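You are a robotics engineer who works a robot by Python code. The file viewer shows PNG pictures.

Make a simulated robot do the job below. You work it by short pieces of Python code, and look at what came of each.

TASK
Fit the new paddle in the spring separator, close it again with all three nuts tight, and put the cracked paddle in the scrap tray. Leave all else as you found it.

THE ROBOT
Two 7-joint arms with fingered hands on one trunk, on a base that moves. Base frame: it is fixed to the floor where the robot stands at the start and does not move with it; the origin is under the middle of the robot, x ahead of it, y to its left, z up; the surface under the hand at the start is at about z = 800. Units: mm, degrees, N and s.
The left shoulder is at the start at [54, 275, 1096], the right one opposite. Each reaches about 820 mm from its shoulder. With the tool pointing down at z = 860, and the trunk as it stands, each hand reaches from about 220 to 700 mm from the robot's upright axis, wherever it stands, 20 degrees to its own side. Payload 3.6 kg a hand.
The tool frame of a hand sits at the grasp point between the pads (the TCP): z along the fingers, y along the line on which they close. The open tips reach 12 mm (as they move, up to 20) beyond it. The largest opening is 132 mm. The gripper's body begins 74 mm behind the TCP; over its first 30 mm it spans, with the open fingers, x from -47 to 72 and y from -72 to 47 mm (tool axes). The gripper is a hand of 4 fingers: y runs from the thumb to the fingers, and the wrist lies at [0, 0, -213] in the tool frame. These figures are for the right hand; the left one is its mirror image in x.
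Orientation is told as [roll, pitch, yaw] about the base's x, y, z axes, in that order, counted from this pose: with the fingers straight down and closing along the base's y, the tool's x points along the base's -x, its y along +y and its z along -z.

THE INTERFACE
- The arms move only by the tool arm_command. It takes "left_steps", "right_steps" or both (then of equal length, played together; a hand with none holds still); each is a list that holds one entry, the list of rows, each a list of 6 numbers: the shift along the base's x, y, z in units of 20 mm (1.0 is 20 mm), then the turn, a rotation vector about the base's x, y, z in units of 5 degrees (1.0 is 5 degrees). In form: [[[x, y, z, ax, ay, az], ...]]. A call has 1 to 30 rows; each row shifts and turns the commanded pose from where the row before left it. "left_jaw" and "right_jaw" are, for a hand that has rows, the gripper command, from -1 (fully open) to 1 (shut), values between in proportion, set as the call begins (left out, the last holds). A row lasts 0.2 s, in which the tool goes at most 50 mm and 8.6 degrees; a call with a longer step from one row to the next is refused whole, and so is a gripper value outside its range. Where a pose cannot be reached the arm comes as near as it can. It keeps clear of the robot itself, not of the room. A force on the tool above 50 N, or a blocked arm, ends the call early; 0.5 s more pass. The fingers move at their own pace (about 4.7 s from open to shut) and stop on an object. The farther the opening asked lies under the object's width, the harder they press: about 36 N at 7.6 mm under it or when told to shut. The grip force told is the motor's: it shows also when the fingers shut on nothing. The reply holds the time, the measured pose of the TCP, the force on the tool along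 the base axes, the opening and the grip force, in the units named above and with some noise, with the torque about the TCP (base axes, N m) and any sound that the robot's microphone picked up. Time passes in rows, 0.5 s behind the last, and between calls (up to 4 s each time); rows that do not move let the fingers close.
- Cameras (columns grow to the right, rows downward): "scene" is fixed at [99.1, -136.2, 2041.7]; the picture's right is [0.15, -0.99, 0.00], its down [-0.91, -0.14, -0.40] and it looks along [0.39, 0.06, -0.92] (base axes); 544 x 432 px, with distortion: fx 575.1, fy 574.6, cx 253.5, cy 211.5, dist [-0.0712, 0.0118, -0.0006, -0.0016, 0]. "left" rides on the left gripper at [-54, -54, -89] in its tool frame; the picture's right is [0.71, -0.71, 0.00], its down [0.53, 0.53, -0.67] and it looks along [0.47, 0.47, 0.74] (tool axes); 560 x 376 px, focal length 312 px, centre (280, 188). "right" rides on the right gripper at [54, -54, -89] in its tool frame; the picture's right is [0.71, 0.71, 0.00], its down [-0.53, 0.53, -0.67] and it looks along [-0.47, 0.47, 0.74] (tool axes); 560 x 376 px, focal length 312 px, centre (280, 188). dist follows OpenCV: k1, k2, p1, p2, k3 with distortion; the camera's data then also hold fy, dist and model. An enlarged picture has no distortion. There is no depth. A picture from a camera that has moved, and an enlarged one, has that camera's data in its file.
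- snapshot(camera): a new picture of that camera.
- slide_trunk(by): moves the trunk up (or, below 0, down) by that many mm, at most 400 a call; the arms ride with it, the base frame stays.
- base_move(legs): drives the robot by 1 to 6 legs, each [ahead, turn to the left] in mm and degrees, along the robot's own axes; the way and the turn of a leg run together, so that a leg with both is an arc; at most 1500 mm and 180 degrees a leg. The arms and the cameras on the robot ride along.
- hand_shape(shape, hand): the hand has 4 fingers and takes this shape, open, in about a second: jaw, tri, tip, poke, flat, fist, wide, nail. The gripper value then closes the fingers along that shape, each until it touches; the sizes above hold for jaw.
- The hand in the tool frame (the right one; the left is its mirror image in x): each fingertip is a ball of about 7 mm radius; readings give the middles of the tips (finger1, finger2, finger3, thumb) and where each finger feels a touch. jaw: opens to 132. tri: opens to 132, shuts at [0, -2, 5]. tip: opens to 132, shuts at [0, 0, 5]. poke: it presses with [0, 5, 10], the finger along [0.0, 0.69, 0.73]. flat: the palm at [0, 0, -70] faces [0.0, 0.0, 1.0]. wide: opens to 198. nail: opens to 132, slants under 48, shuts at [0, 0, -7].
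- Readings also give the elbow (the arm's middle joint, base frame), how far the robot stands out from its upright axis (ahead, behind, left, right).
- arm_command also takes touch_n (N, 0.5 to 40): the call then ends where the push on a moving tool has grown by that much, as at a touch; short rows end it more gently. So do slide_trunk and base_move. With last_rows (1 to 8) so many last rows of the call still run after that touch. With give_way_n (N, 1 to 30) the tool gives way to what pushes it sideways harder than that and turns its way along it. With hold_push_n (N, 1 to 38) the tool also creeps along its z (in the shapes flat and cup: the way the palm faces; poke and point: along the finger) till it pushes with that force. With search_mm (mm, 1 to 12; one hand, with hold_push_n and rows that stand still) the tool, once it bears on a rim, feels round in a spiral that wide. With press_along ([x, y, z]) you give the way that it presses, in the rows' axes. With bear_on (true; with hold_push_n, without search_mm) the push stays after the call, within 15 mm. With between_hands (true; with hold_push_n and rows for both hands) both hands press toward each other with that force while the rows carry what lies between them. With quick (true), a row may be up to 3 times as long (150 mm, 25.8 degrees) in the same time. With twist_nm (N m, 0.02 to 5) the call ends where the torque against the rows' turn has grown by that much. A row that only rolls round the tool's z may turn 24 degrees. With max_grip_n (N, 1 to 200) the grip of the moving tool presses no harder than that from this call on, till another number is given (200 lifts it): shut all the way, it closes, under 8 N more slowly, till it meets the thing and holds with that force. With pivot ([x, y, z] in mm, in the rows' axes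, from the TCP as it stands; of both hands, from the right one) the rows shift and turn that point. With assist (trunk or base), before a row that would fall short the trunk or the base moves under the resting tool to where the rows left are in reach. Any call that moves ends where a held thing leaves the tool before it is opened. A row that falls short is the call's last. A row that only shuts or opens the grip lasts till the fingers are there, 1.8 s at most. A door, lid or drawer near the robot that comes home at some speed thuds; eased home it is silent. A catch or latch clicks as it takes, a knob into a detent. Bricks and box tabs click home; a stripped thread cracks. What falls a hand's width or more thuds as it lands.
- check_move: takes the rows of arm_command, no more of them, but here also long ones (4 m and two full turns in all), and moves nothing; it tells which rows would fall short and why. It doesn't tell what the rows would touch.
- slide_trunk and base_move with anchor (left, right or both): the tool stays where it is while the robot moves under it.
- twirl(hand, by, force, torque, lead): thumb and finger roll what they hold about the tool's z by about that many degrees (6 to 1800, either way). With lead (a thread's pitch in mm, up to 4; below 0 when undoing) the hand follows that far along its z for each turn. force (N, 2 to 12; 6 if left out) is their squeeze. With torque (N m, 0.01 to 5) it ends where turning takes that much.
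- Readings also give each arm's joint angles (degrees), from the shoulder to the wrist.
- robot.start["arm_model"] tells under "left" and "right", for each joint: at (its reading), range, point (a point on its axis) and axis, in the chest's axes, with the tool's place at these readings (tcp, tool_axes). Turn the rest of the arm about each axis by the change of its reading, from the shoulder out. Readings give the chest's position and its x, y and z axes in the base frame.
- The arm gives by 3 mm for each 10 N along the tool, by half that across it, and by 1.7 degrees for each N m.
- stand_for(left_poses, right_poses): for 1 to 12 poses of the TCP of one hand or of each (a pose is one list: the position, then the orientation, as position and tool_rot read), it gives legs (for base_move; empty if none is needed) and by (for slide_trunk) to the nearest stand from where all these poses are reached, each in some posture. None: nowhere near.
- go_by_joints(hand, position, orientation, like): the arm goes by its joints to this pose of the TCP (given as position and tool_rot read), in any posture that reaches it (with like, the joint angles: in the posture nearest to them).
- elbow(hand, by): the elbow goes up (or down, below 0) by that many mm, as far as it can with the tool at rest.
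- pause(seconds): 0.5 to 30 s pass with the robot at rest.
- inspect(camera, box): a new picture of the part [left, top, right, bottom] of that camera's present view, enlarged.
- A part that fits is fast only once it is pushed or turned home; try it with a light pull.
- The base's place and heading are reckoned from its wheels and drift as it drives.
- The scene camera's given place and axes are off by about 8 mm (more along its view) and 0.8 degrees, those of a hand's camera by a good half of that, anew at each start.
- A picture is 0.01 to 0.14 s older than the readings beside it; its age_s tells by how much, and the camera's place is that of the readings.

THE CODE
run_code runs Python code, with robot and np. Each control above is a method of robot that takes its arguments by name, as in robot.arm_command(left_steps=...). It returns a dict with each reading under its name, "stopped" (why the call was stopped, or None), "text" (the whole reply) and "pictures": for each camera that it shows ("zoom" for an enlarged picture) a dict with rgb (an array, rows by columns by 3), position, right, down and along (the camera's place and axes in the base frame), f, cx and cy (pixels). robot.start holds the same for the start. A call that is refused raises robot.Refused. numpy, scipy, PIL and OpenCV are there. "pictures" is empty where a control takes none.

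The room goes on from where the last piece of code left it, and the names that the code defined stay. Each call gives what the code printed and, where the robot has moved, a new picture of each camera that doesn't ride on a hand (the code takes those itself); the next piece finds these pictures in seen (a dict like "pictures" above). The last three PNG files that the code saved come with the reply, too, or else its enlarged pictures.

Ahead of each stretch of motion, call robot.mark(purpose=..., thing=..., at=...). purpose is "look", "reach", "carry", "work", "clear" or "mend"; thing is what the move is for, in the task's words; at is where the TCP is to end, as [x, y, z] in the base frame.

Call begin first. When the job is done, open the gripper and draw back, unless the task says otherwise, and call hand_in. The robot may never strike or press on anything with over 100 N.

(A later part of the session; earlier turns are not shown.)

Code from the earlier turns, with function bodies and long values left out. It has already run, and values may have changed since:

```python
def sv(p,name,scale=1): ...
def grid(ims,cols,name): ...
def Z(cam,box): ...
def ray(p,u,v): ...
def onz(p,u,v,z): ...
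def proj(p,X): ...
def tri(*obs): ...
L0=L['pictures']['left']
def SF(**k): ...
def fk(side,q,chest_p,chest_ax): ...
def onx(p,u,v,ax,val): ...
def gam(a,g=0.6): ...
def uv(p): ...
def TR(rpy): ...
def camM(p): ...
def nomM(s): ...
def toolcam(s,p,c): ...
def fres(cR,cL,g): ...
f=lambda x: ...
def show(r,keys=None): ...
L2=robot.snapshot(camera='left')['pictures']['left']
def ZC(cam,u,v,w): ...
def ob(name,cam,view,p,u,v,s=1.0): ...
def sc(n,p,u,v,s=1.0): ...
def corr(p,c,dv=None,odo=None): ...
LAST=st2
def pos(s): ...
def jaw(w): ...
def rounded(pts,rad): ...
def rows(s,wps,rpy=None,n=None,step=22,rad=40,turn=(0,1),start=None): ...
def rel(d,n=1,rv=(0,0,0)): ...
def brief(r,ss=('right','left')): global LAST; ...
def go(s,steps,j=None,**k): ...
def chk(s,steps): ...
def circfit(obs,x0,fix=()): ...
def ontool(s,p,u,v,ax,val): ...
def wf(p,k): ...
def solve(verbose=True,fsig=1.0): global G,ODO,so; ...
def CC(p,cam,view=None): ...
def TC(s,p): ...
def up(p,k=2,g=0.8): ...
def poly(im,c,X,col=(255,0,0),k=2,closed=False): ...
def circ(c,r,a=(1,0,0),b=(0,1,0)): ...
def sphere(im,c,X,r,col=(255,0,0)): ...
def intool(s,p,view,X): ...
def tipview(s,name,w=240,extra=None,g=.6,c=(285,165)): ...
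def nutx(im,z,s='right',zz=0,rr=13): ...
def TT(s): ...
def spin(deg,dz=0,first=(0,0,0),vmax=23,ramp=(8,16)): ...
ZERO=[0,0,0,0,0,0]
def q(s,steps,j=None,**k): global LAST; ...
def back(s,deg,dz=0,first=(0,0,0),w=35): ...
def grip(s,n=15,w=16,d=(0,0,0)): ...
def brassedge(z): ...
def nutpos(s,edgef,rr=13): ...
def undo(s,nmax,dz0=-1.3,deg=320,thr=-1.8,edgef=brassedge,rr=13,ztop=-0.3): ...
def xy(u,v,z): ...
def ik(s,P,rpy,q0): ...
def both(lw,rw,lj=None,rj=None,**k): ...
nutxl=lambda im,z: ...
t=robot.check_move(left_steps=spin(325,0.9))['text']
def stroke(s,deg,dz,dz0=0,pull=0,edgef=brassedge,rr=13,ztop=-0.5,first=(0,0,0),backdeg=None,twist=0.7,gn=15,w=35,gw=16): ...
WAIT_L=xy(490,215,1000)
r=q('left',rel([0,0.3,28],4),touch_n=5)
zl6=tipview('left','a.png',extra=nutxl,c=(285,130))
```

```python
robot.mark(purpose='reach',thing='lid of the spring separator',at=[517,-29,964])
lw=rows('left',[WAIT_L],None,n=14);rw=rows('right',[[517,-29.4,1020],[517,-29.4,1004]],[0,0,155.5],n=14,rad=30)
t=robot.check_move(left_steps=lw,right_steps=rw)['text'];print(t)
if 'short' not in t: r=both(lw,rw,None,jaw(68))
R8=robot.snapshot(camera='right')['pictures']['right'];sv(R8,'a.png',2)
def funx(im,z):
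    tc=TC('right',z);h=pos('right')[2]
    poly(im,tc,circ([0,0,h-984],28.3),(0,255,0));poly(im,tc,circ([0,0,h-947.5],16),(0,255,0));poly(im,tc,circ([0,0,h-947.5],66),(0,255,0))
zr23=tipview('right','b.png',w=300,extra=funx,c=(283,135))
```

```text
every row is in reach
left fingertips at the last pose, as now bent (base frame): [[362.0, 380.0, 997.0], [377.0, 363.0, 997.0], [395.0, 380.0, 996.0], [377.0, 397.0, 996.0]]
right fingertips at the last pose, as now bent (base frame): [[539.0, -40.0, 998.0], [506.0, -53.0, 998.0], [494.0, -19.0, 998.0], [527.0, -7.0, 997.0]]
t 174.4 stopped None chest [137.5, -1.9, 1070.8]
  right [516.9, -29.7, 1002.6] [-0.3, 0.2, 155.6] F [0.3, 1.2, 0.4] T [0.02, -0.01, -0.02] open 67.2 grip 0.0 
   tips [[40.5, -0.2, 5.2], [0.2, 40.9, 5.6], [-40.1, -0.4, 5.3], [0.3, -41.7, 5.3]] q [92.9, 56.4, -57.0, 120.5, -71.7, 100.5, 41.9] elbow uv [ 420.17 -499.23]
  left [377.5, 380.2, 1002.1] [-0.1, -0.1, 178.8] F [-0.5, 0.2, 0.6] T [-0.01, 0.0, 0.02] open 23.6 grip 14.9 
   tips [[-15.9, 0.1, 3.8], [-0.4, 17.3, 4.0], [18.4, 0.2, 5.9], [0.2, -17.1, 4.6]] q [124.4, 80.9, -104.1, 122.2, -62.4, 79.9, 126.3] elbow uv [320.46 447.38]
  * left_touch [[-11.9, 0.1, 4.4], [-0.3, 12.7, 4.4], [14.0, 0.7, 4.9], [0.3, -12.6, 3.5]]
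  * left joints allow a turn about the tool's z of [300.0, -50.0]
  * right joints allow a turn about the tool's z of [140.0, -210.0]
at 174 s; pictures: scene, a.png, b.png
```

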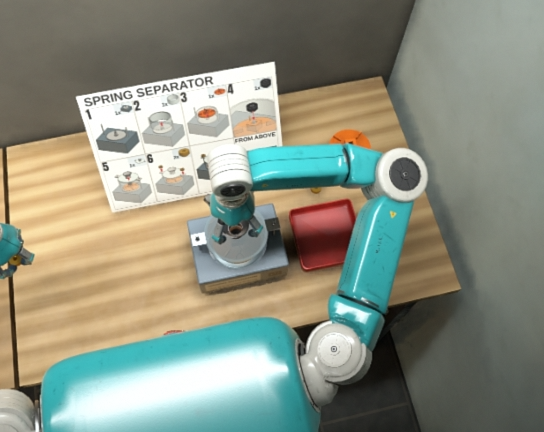

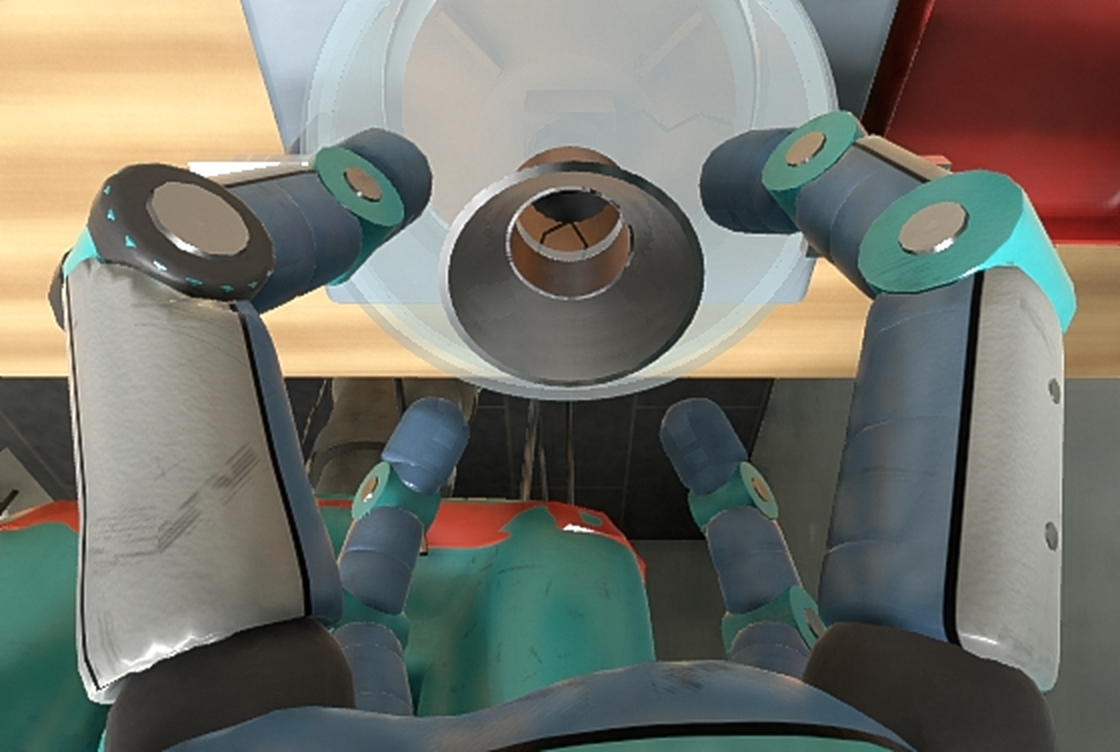

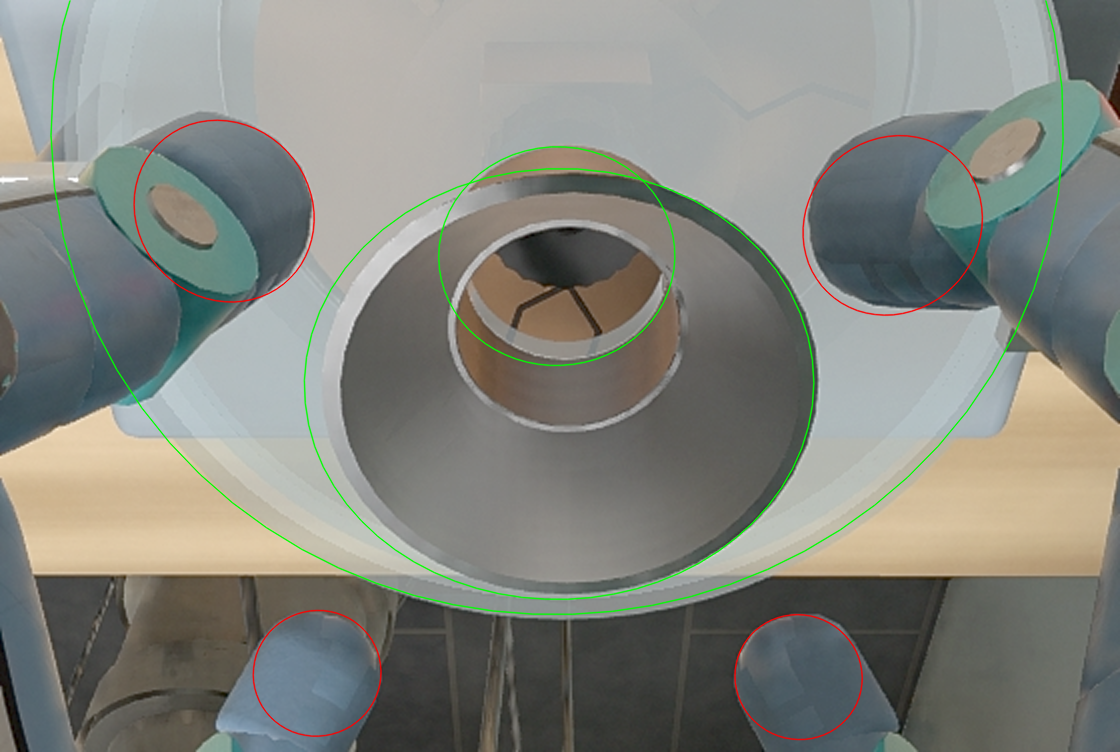

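```python
d=TT('right')@[0.7,0.7,39]
r=q('right',rows('right',[pos('right')+d],[0,0,155.6],n=5),touch_n=4)
if not r['stopped']:
    r=q('right',[[ZERO,ZERO]],jaw(20),max_grip_n=12);print(r['right_fingertips'],r.get('right_touch'))
R9=robot.snapshot(camera='right')['pictures']['right'];sv(R9,'a.png',2)
eL0=ZC('right',95,160,100);eR0=ZC('right',475,160,100);zs10=Z('scene',[183,195,293,283])
grid([eL0['rgb'],eR0['rgb'],zs10['rgb']],2,'b.png')
```

```text
176.5 right [515.2, -29.1, 964.9] [-0.1, -0.4, 155.6] F [0.5, -0.1, 0.4] T [-0.01, 0.0, 0.01] open 67.2 grip 0.1 q7 42.3 touch []   {}
178.2 right [515.7, -28.8, 964.7] [-0.1, -0.4, 155.6] F [0.13, 1.32, 0.28] T [-0.04, -0.04, 0.04] open 28.4 grip 12.1 q7 42.2 touch [1, 1, 1, 1]   {}
[[23.4, 0.4, 4.5], [-0.1, 22.1, 4.7], [-20.3, -0.5, 5.0], [0.6, -19.9, 4.9]] [[19.1, 0.5, 4.9], [1.1, 18.6, 5.2], [-16.1, 0.5, 5.0], [1.4, -15.9, 4.8]]
at 178 s; pictures: scene, a.png, b.png
```

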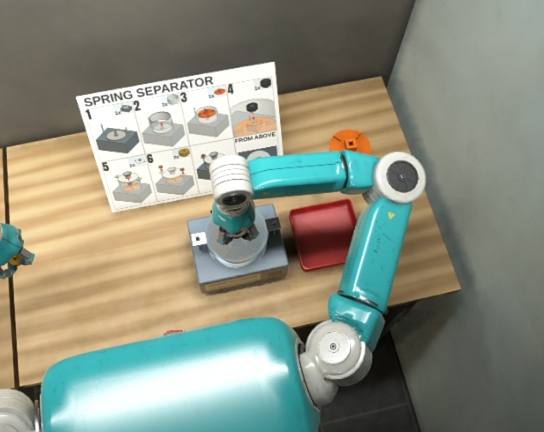

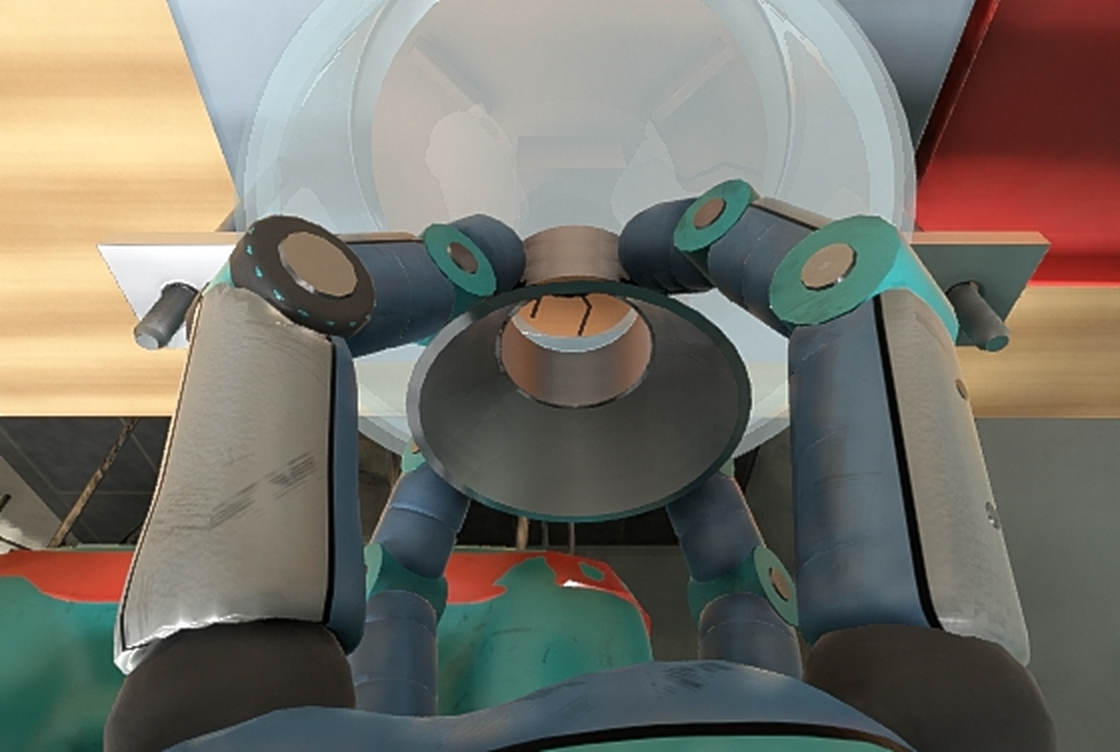

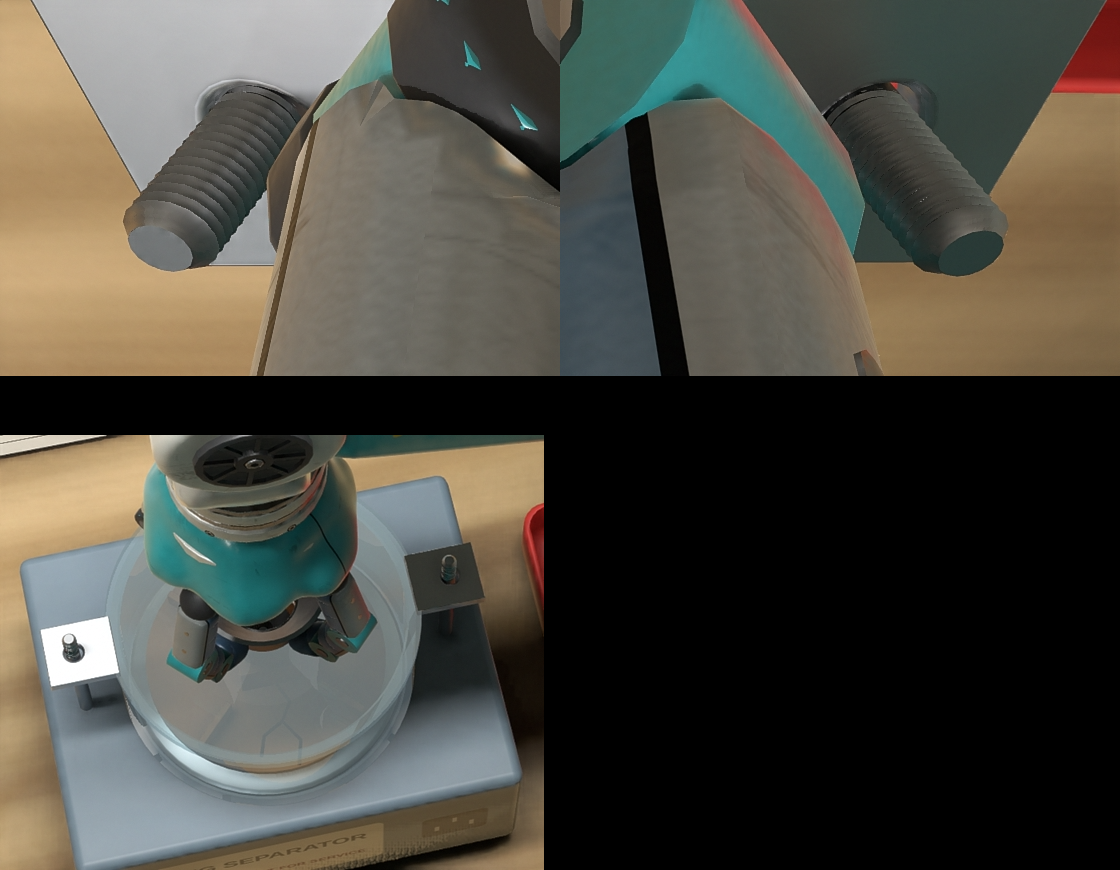

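```python
PARK_LID=xy(480,5,822);print(PARK_LID)
robot.mark(purpose='carry',thing='lid of the spring separator',at=PARK_LID.round().tolist())
r=q('right',[rel([0.2,-0.5,6],2)[0]+rel([0,0,30],4)[0]],touch_n=7)
R10=robot.snapshot(camera='right')['pictures']['right'];sv(R10,'a.png',2)
eL1=ZC('right',95,140,130);eR1=ZC('right',475,140,130);zs11=Z('scene',[183,195,293,283])
grid([eL1['rgb'],eR1['rgb'],zs11['rgb']],2,'b.png')
rw=rows('right',[pos('right')+[-20,50,12],[PARK_LID[0],PARK_LID[1],1012],[PARK_LID[0],PARK_LID[1],840]],None,rad=45);chk('right',rw)
```

```text
[444.77 180.57 822.  ]
180.3 right [517.6, -30.6, 999.7] [-0.1, -0.4, 155.6] F [-0.6, -0.6, -1.4] T [0.01, -0.03, 0.02] open 27.7 grip 11.8 q7 41.6 touch [1, 1, 1, 1]   {}
every row is in reach
right fingertips at the last pose, as now bent (base frame): [[465.0, 170.0, 835.0], [435.0, 159.0, 835.0], [426.0, 188.0, 835.0], [453.0, 198.0, 835.0]]
at 180 s; pictures: scene, a.png, b.png
```

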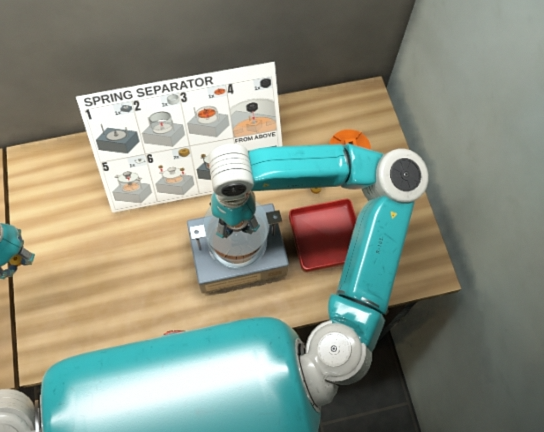

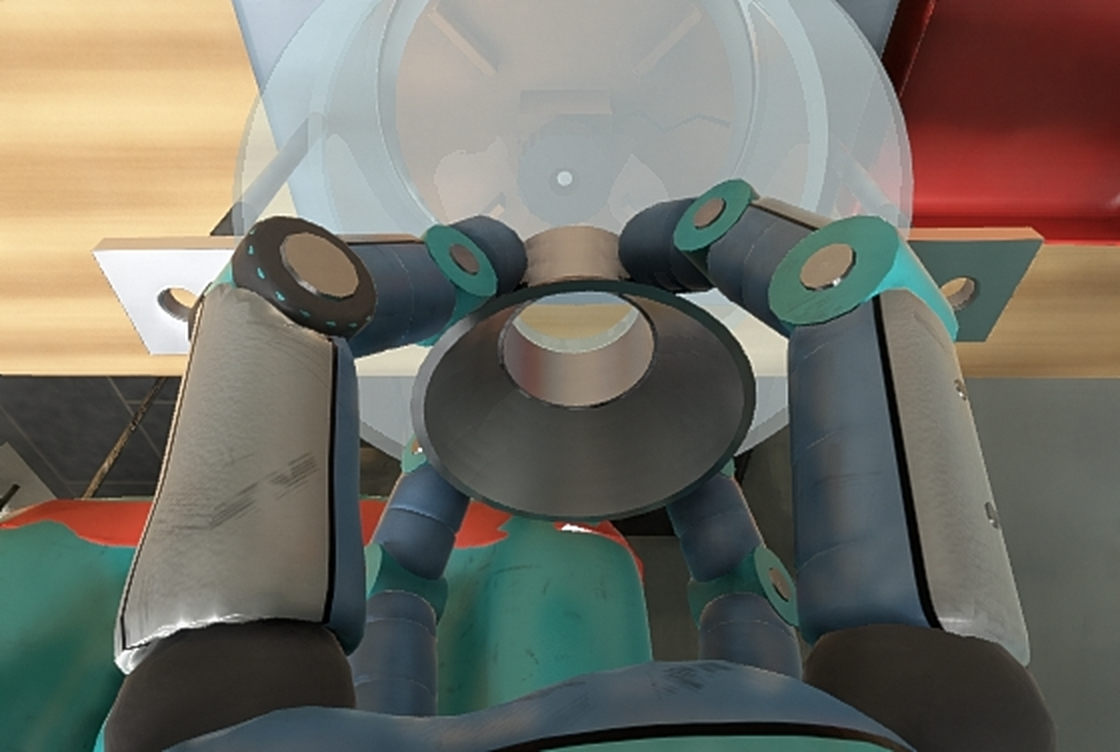

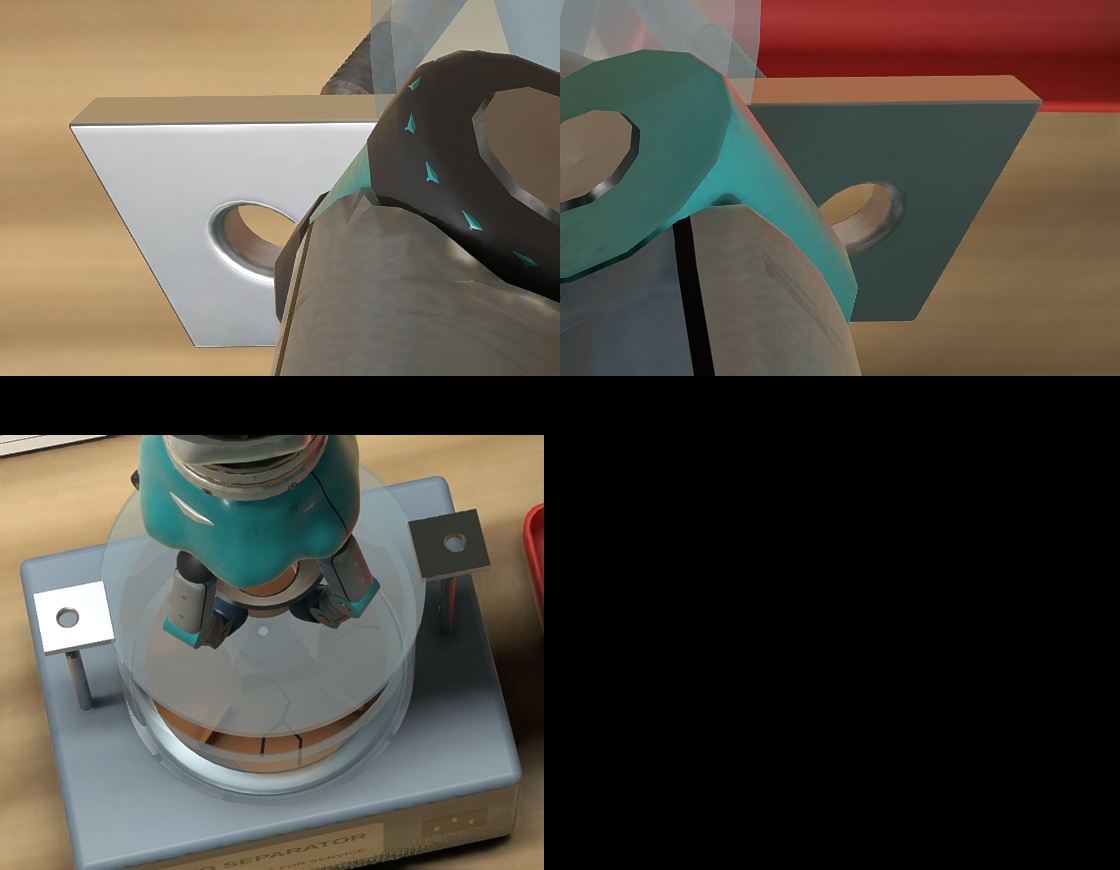

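```python
rw=rows('right',[pos('right')+[-20,55,10],[PARK_LID[0],PARK_LID[1],1010],[PARK_LID[0],PARK_LID[1],865]],None,rad=45)
r=go('right',rw);print(r['right_elbow'])
sv(robot.snapshot(camera='right')['pictures']['right'],'a.png',2)
```

```text
t 184.0 stopped None chest [137.7, -1.7, 1070.8]
  right [445.1, 180.8, 864.6] [-0.1, -0.4, 155.6] F [-0.4, 0.7, -1.1] T [0.0, 0.01, 0.01] open 26.6 grip 11.4 
   tips [[23.4, 0.4, 4.5], [-0.3, 23.0, 6.3], [-20.3, -0.5, 5.0], [0.4, -19.7, 5.6]] q [95.8, 15.1, -76.3, 91.6, -88.7, 86.1, 50.3] elbow uv [ 470.46 -282.05]
  * left_touch [[-12.4, -0.3, 4.1], [-0.3, 13.1, 4.0], [12.9, 0.3, 5.6], [0.1, -13.7, 4.1]]
  * right_touch [[18.8, 0.2, 4.9], [1.6, 19.5, 4.5], [-16.5, 0.9, 5.6], [0.7, -15.9, 6.1]]
  * right joints allow a turn about the tool's z of [120.0, -220.0]
[541.1, -90.0, 1094.4]
at 184 s; pictures: scene, a.png
```

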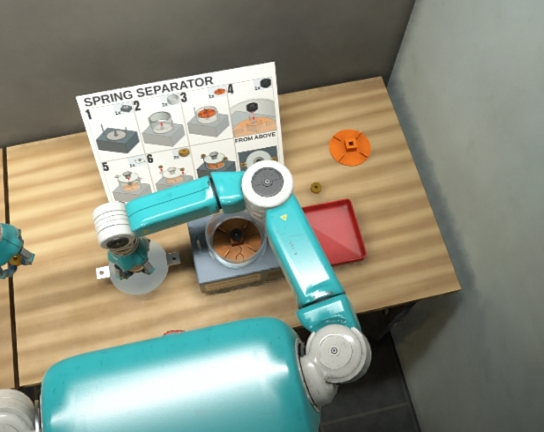

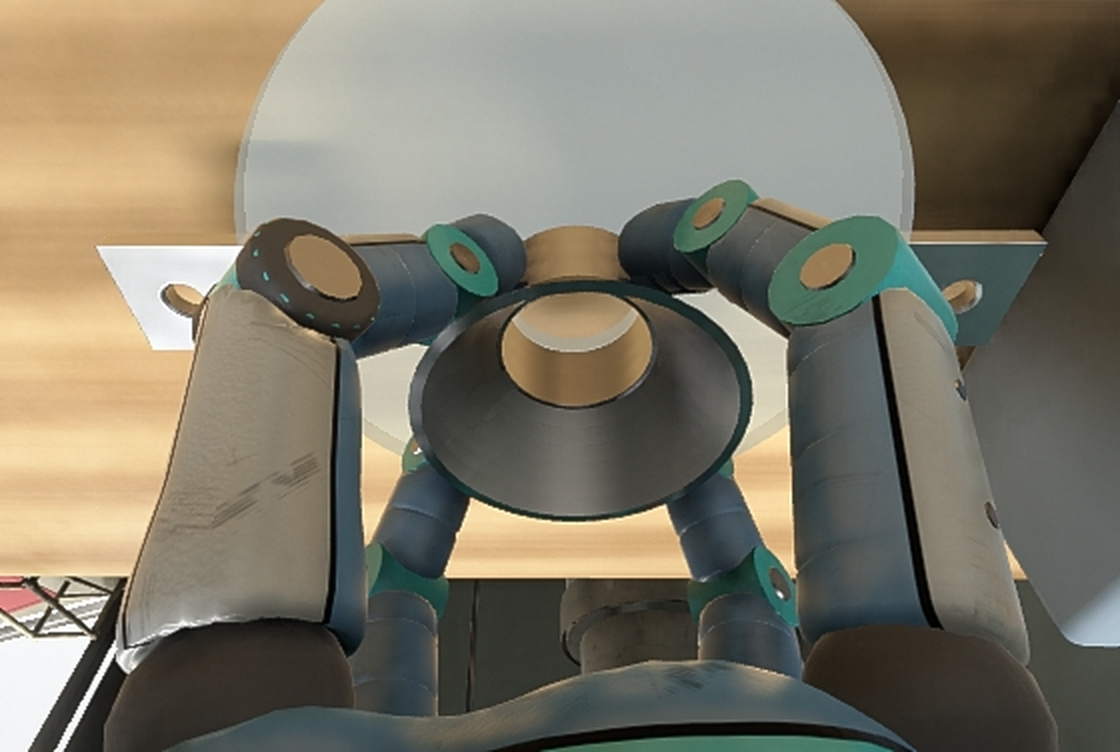

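```python
r=q('right',[rel([0,0,-35],7)[0]+rel([0,0,-16],8)[0]],touch_n=2.5);print(r['right_elbow'])
sv(robot.snapshot(camera='right')['pictures']['right'],'a.png',2)
PARK_LID_meas=pos('right')
if r['stopped'] and pos('right')[2]<828:
    robot.mark(purpose='clear',thing='lid of the spring separator',at=[445,181,880])
    r=q('right',[[ZERO]],jaw(68))
R11=robot.snapshot(camera='right')['pictures']['right'];sv(R11,'b.png',2)
zs12=Z('scene',[195,205,280,273]);sv(zs12,'c.png',2)
```

```text
187.4 right [444.1, 179.9, 820.3] [-0.1, -0.3, 155.6] F [0.3, -0.4, -0.4] T [-0.05, 0.02, 0.01] open 27.2 grip 11.7 q7 50.3 touch [1, 1, 1, 1] STOP stopped in row 15 (right hand): the force on the tool changed by as much as was asked; the commanded pose now lies on the row's line, as far along as the tool got {}
[543.6, -89.2, 1070.0]
189.2 right [444.1, 179.9, 820.6] [0.0, -0.4, 155.6] F [0.02, 0.05, 0.01] T [0.01, 0.01, 0.01] open 67.6 grip 0.1 q7 50.4 touch []   {}
at 189 s; pictures: scene, a.png, b.png, c.png
```

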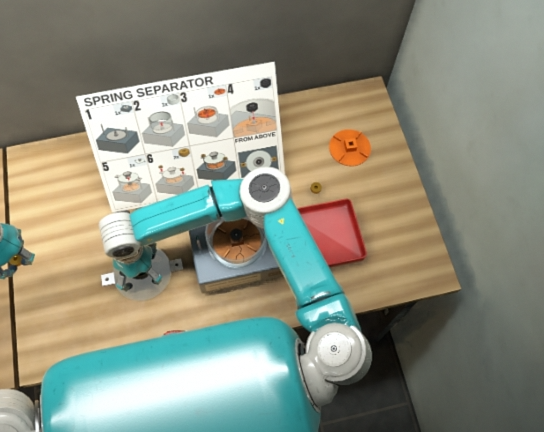

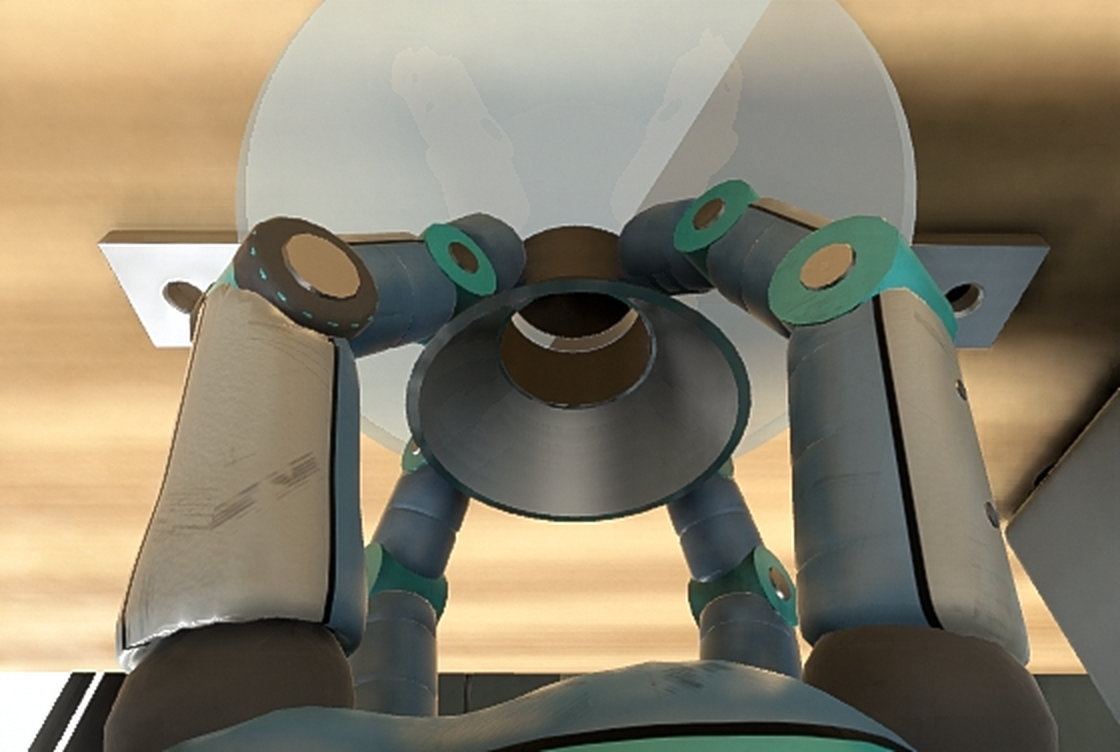

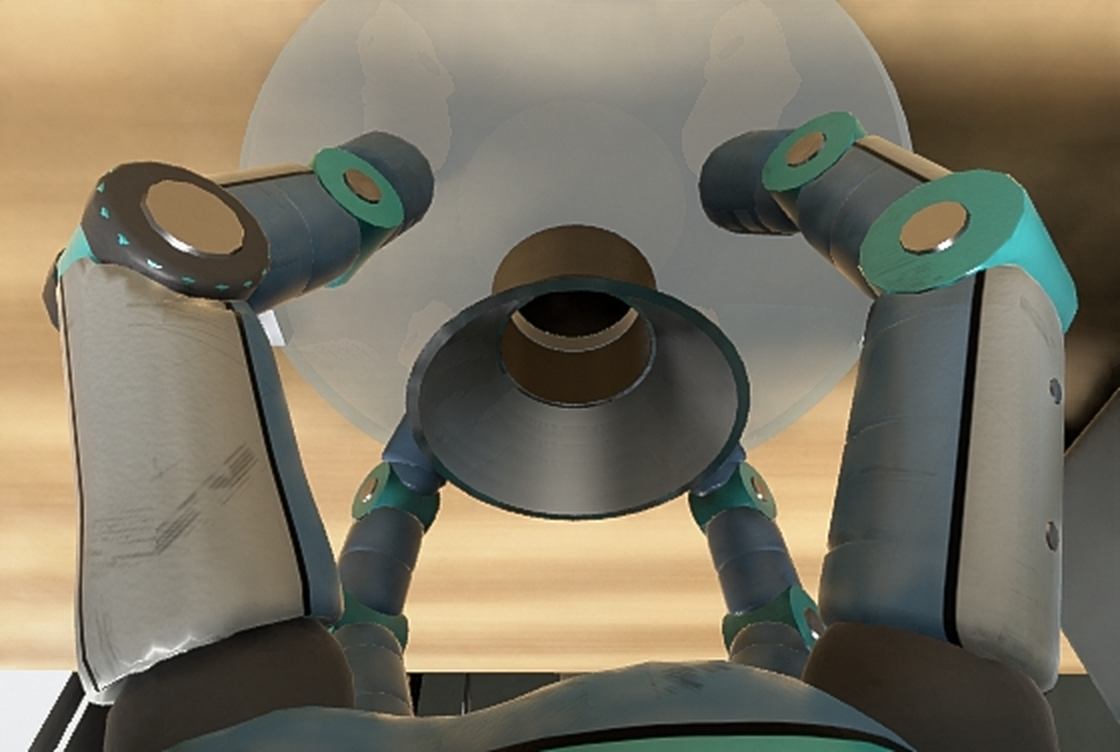

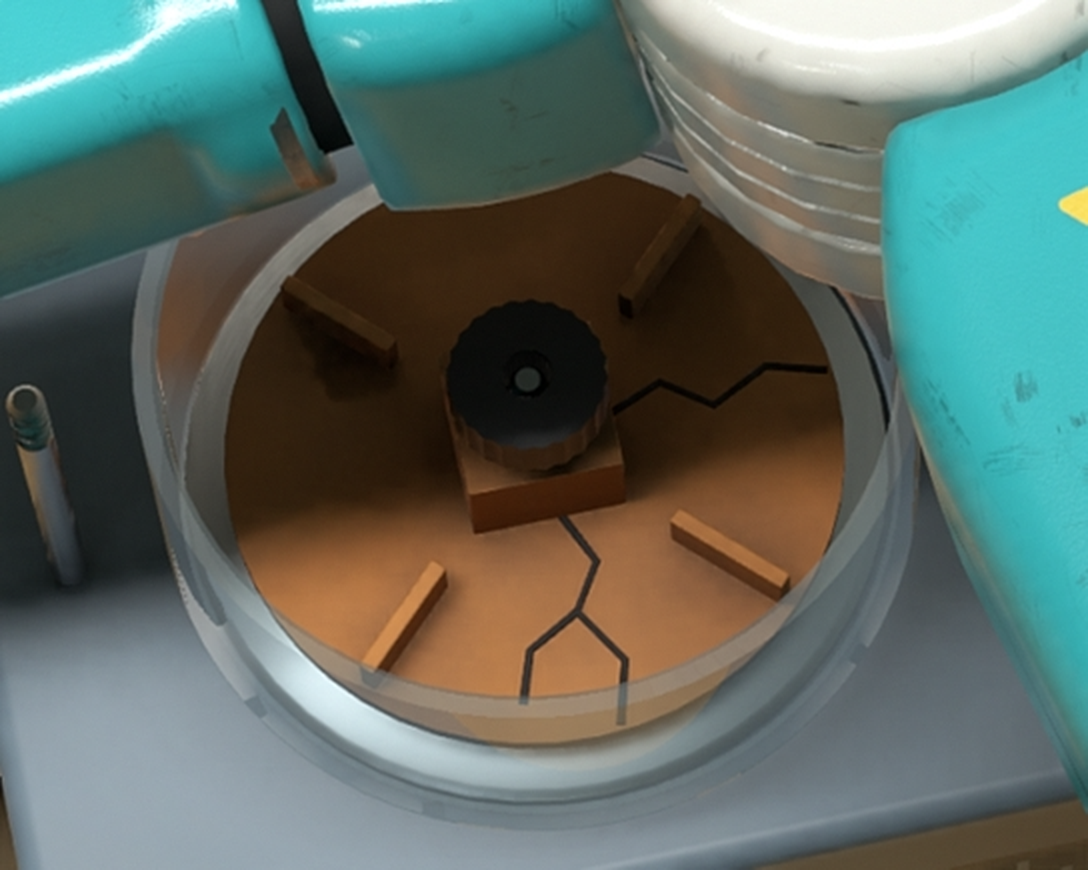

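```python
r=q('right',rel([0,0,48],3))
robot.mark(purpose='reach',thing='black nut of the paddle',at=[518,-29,927])
rw=rows('right',[[444,180,1005],[517.6,-29,1005],[517.6,-29,962]],[0,0,36],n=23,rad=45,turn=(0.05,0.95));chk('right',rw);print(np.abs(rw[0]).max(0))
r=go('right',rw,jaw(36))
R12=robot.snapshot(camera='right')['pictures']['right'];sv(R12,'a.png',2)
zr24=tipview('right','b.png',extra=lambda im,z:nutx(im,z,'right',35),c=(285,130))
```

```text
190.2 right [444.4, 181.0, 867.1] [-0.1, -0.4, 155.6] F [0.1, 0.8, 0.1] T [-0.01, 0.0, 0.0] open 67.6 grip 0.0 q7 50.6 touch []   {}
every row is in reach
right fingertips at the last pose, as now bent (base frame): [[485.0, -53.0, 958.0], [495.0, 3.0, 957.0], [550.0, -7.0, 957.0], [542.0, -63.0, 957.0]]
[0.36 1.01 0.96 0.01 0.   1.53]
t 195.3 stopped None chest [137.5, -1.9, 1070.8]
  right [518.0, -29.8, 962.7] [0.3, 0.3, 35.9] F [0.7, -0.1, 0.3] T [0.02, -0.02, 0.01] open 35.7 grip 0.1 
   tips [[24.9, 0.1, 5.1], [-0.3, 24.4, 4.4], [-24.0, -0.3, 5.0], [0.2, -24.6, 4.6]] q [99.3, 60.0, -73.1, 123.0, -72.6, 87.6, 158.9] elbow uv [ 410.42 -503.77]
  * left_touch [[-11.5, -0.7, 4.3], [-0.6, 13.3, 3.7], [14.0, 0.2, 3.6], [0.0, -13.4, 4.5]]
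  * right joints allow a turn about the tool's z of [10.0, -330.0]
at 195 s; pictures: scene, a.png, b.png
```

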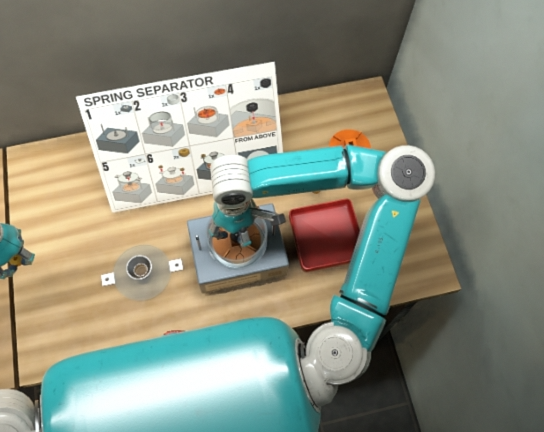

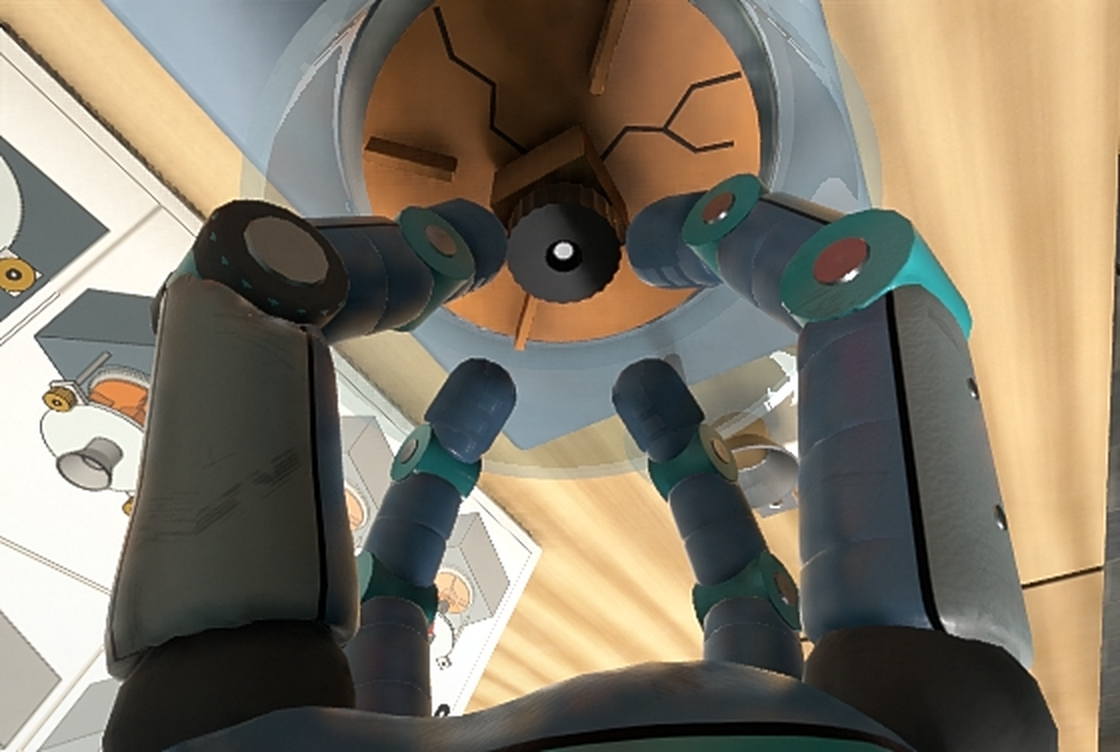

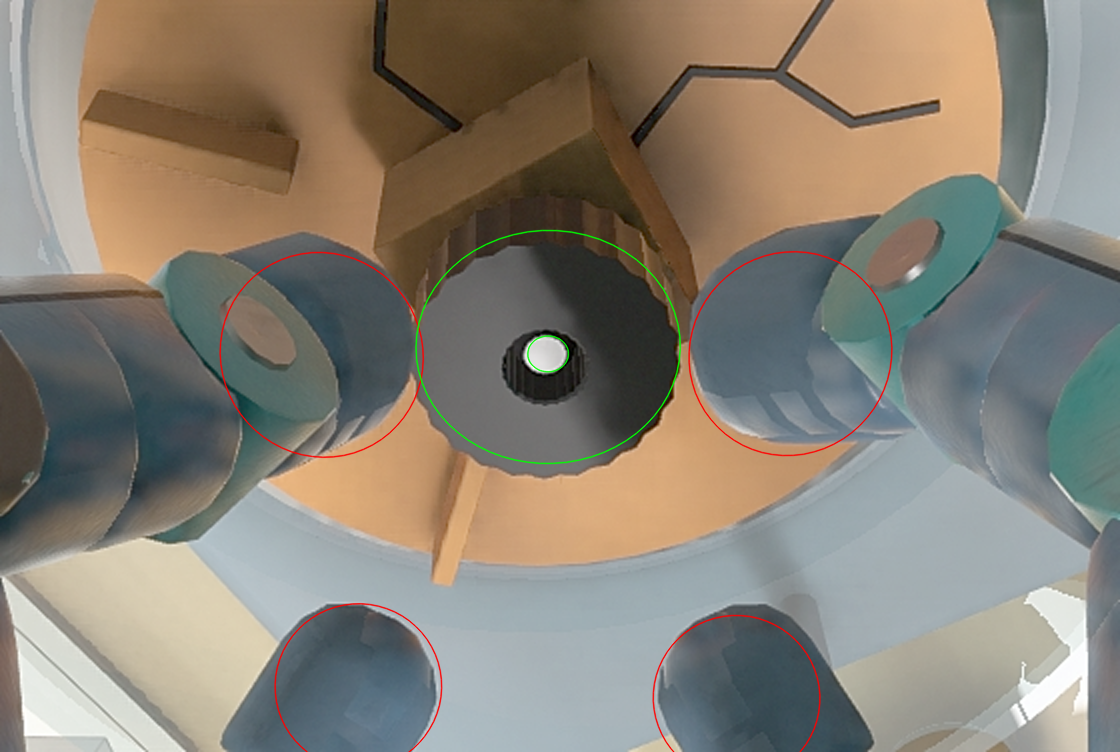

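```python
tc=TC('right',zr24)
print('nut',circfit([(tc,[(409,362),(679,360),(545,245),(545,478),(450,445),(640,445),(450,275),(640,275)])],[0,0,32,13],fix=(3,)))
print('nut bot',circfit([(tc,[(541,196),(477,212),(607,209)])],[-.2,-.2,42,13],fix=(0,1,3)))
for zz_ in (46,48,50): print(zz_,[onz(tc,u/2,v/2,zz_) for u,v in ((595,133),(376,247))])
for zz_ in (64,66,68): print(zz_,[onz(tc,u/2,v/2,zz_) for u,v in ((587,58),(386,169),(690,250))])
t12=TC('right',R12)
print('ring out',circfit([(t12,[(240,185),(886,190),(565,478),(300,35),(832,35)])],[0,0,19,63],fix=(2,)),'in',circfit([(t12,[(263,190),(864,190),(565,467)])],[0,0,19,60],fix=(2,)))
r=q('right',rows('right',[pos('right')+TT('right')@[-0.1,-0.1,33]],[0,0,33],n=5),touch_n=4)
robot.mark(purpose='work',thing='black nut of the paddle',at=[518,-29,934])
zr25=tipview('right','a.png',extra=nutx,c=(285,130))
```

```text
nut (array([ 0.08, -0.62, 31.54, 13.  ]), np.float64(0.24))
nut bot (array([-0.2 , -0.2 , 42.55, 13.  ]), np.float64(0.09))
46 [array([15.62, -9.42, 46.  ]), array([ -8.24, -16.44,  46.  ])]
48 [array([15.1 , -8.78, 48.  ]), array([ -9.1, -15.9,  48. ])]
50 [array([14.59, -8.14, 50.  ]), array([ -9.96, -15.37,  50.  ])]
64 [array([ 15.88, -10.1 ,  64.  ]), array([ -8.22, -16.94,  64.  ]), array([ 9.4 , 14.05, 64.  ])]
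66 [array([15.43, -9.54, 66.  ]), array([ -8.98, -16.47,  66.  ]), array([ 8.86, 14.93, 66.  ])]
68 [array([14.98, -8.98, 68.  ]), array([ -9.74, -16.  ,  68.  ]), array([ 8.33, 15.8 , 68.  ])]
ring out (array([ 0.53, -1.15, 19.  , 63.23]), np.float64(0.46)) in (array([ 1.16, -1.82, 19.  , 59.31]), np.float64(0.0))
197.2 right [517.8, -29.5, 930.8] [-0.3, 0.1, 33.0] F [0.7, 0.9, -0.3] T [0.0, -0.03, 0.02] open 35.7 grip 0.0 q7 163.3 touch []   {}
at 197 s; pictures: scene, a.png
```

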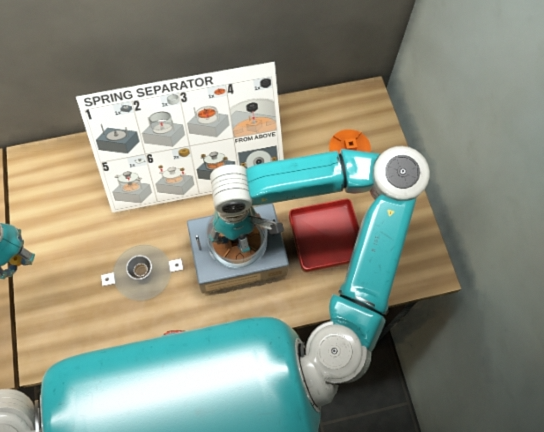

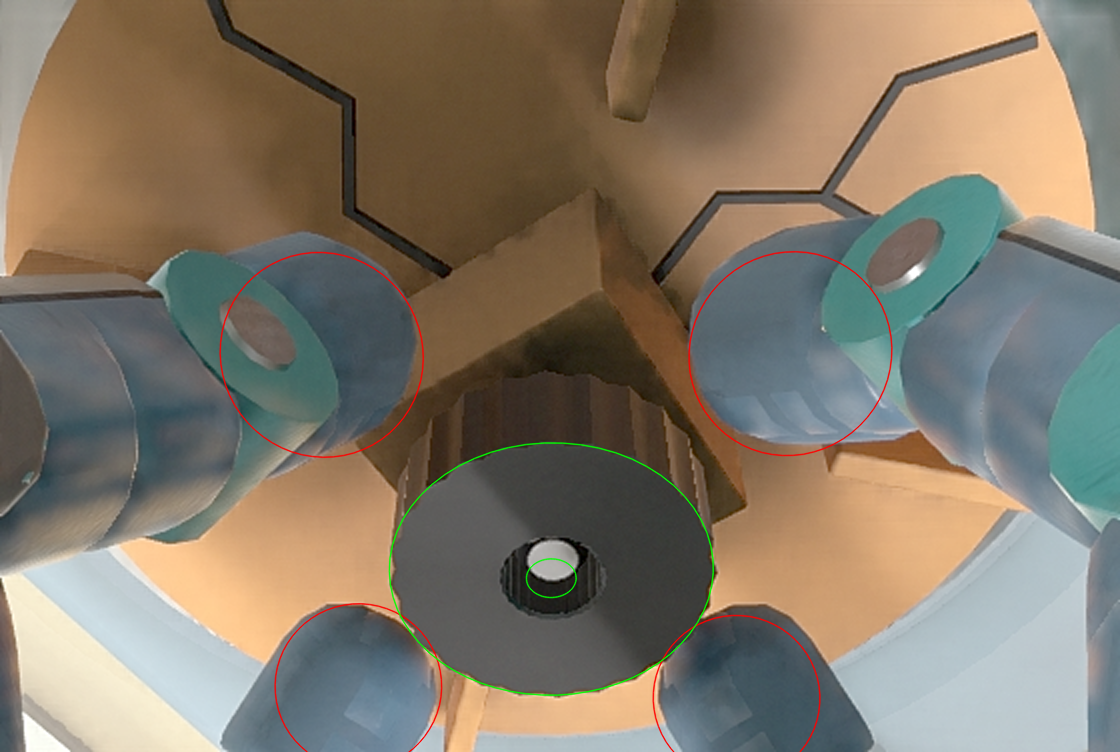

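```python
r=q('right',rel([0,0,-0.5],2),jaw(16),max_grip_n=15);print(r['right_fingertips'])
zr26=tipview('right','a.png',extra=nutx,c=(285,130))
r=q('right',spin(320,0.9),twist_nm=0.6);print(r['right_joint angles'],uv(r['right_elbow']))
zr27=tipview('right','b.png',extra=nutx,c=(285,130))
sv(Z('scene',[195,205,280,273]),'c.png',2)
```

```text
198.7 right [516.3, -30.5, 929.1] [-0.3, 0.2, 33.0] F [0.6, -2.0, -0.3] T [-0.05, -0.01, -0.02] open 22.4 grip 11.0 q7 163.2 touch [1, 1, 1, 1]   {}
[[18.4, -0.3, 4.3], [-0.5, 16.5, 4.4], [-17.8, 0.4, 3.6], [0.2, -17.1, 5.3]]
202.4 right [516.0, -31.0, 929.6] [-0.3, 0.0, -7.1] F [-1.4, -3.5, -0.2] T [-0.03, 0.02, 0.01] open 23.5 grip 15.1 q7 -154.5 touch [1, 1, 1, 1]   {}
[82.3, 53.7, -58.6, 124.1, -82.7, 98.6, -154.5] [ 427.11 -499.06]
at 202 s; pictures: scene, a.png, b.png, c.png
```

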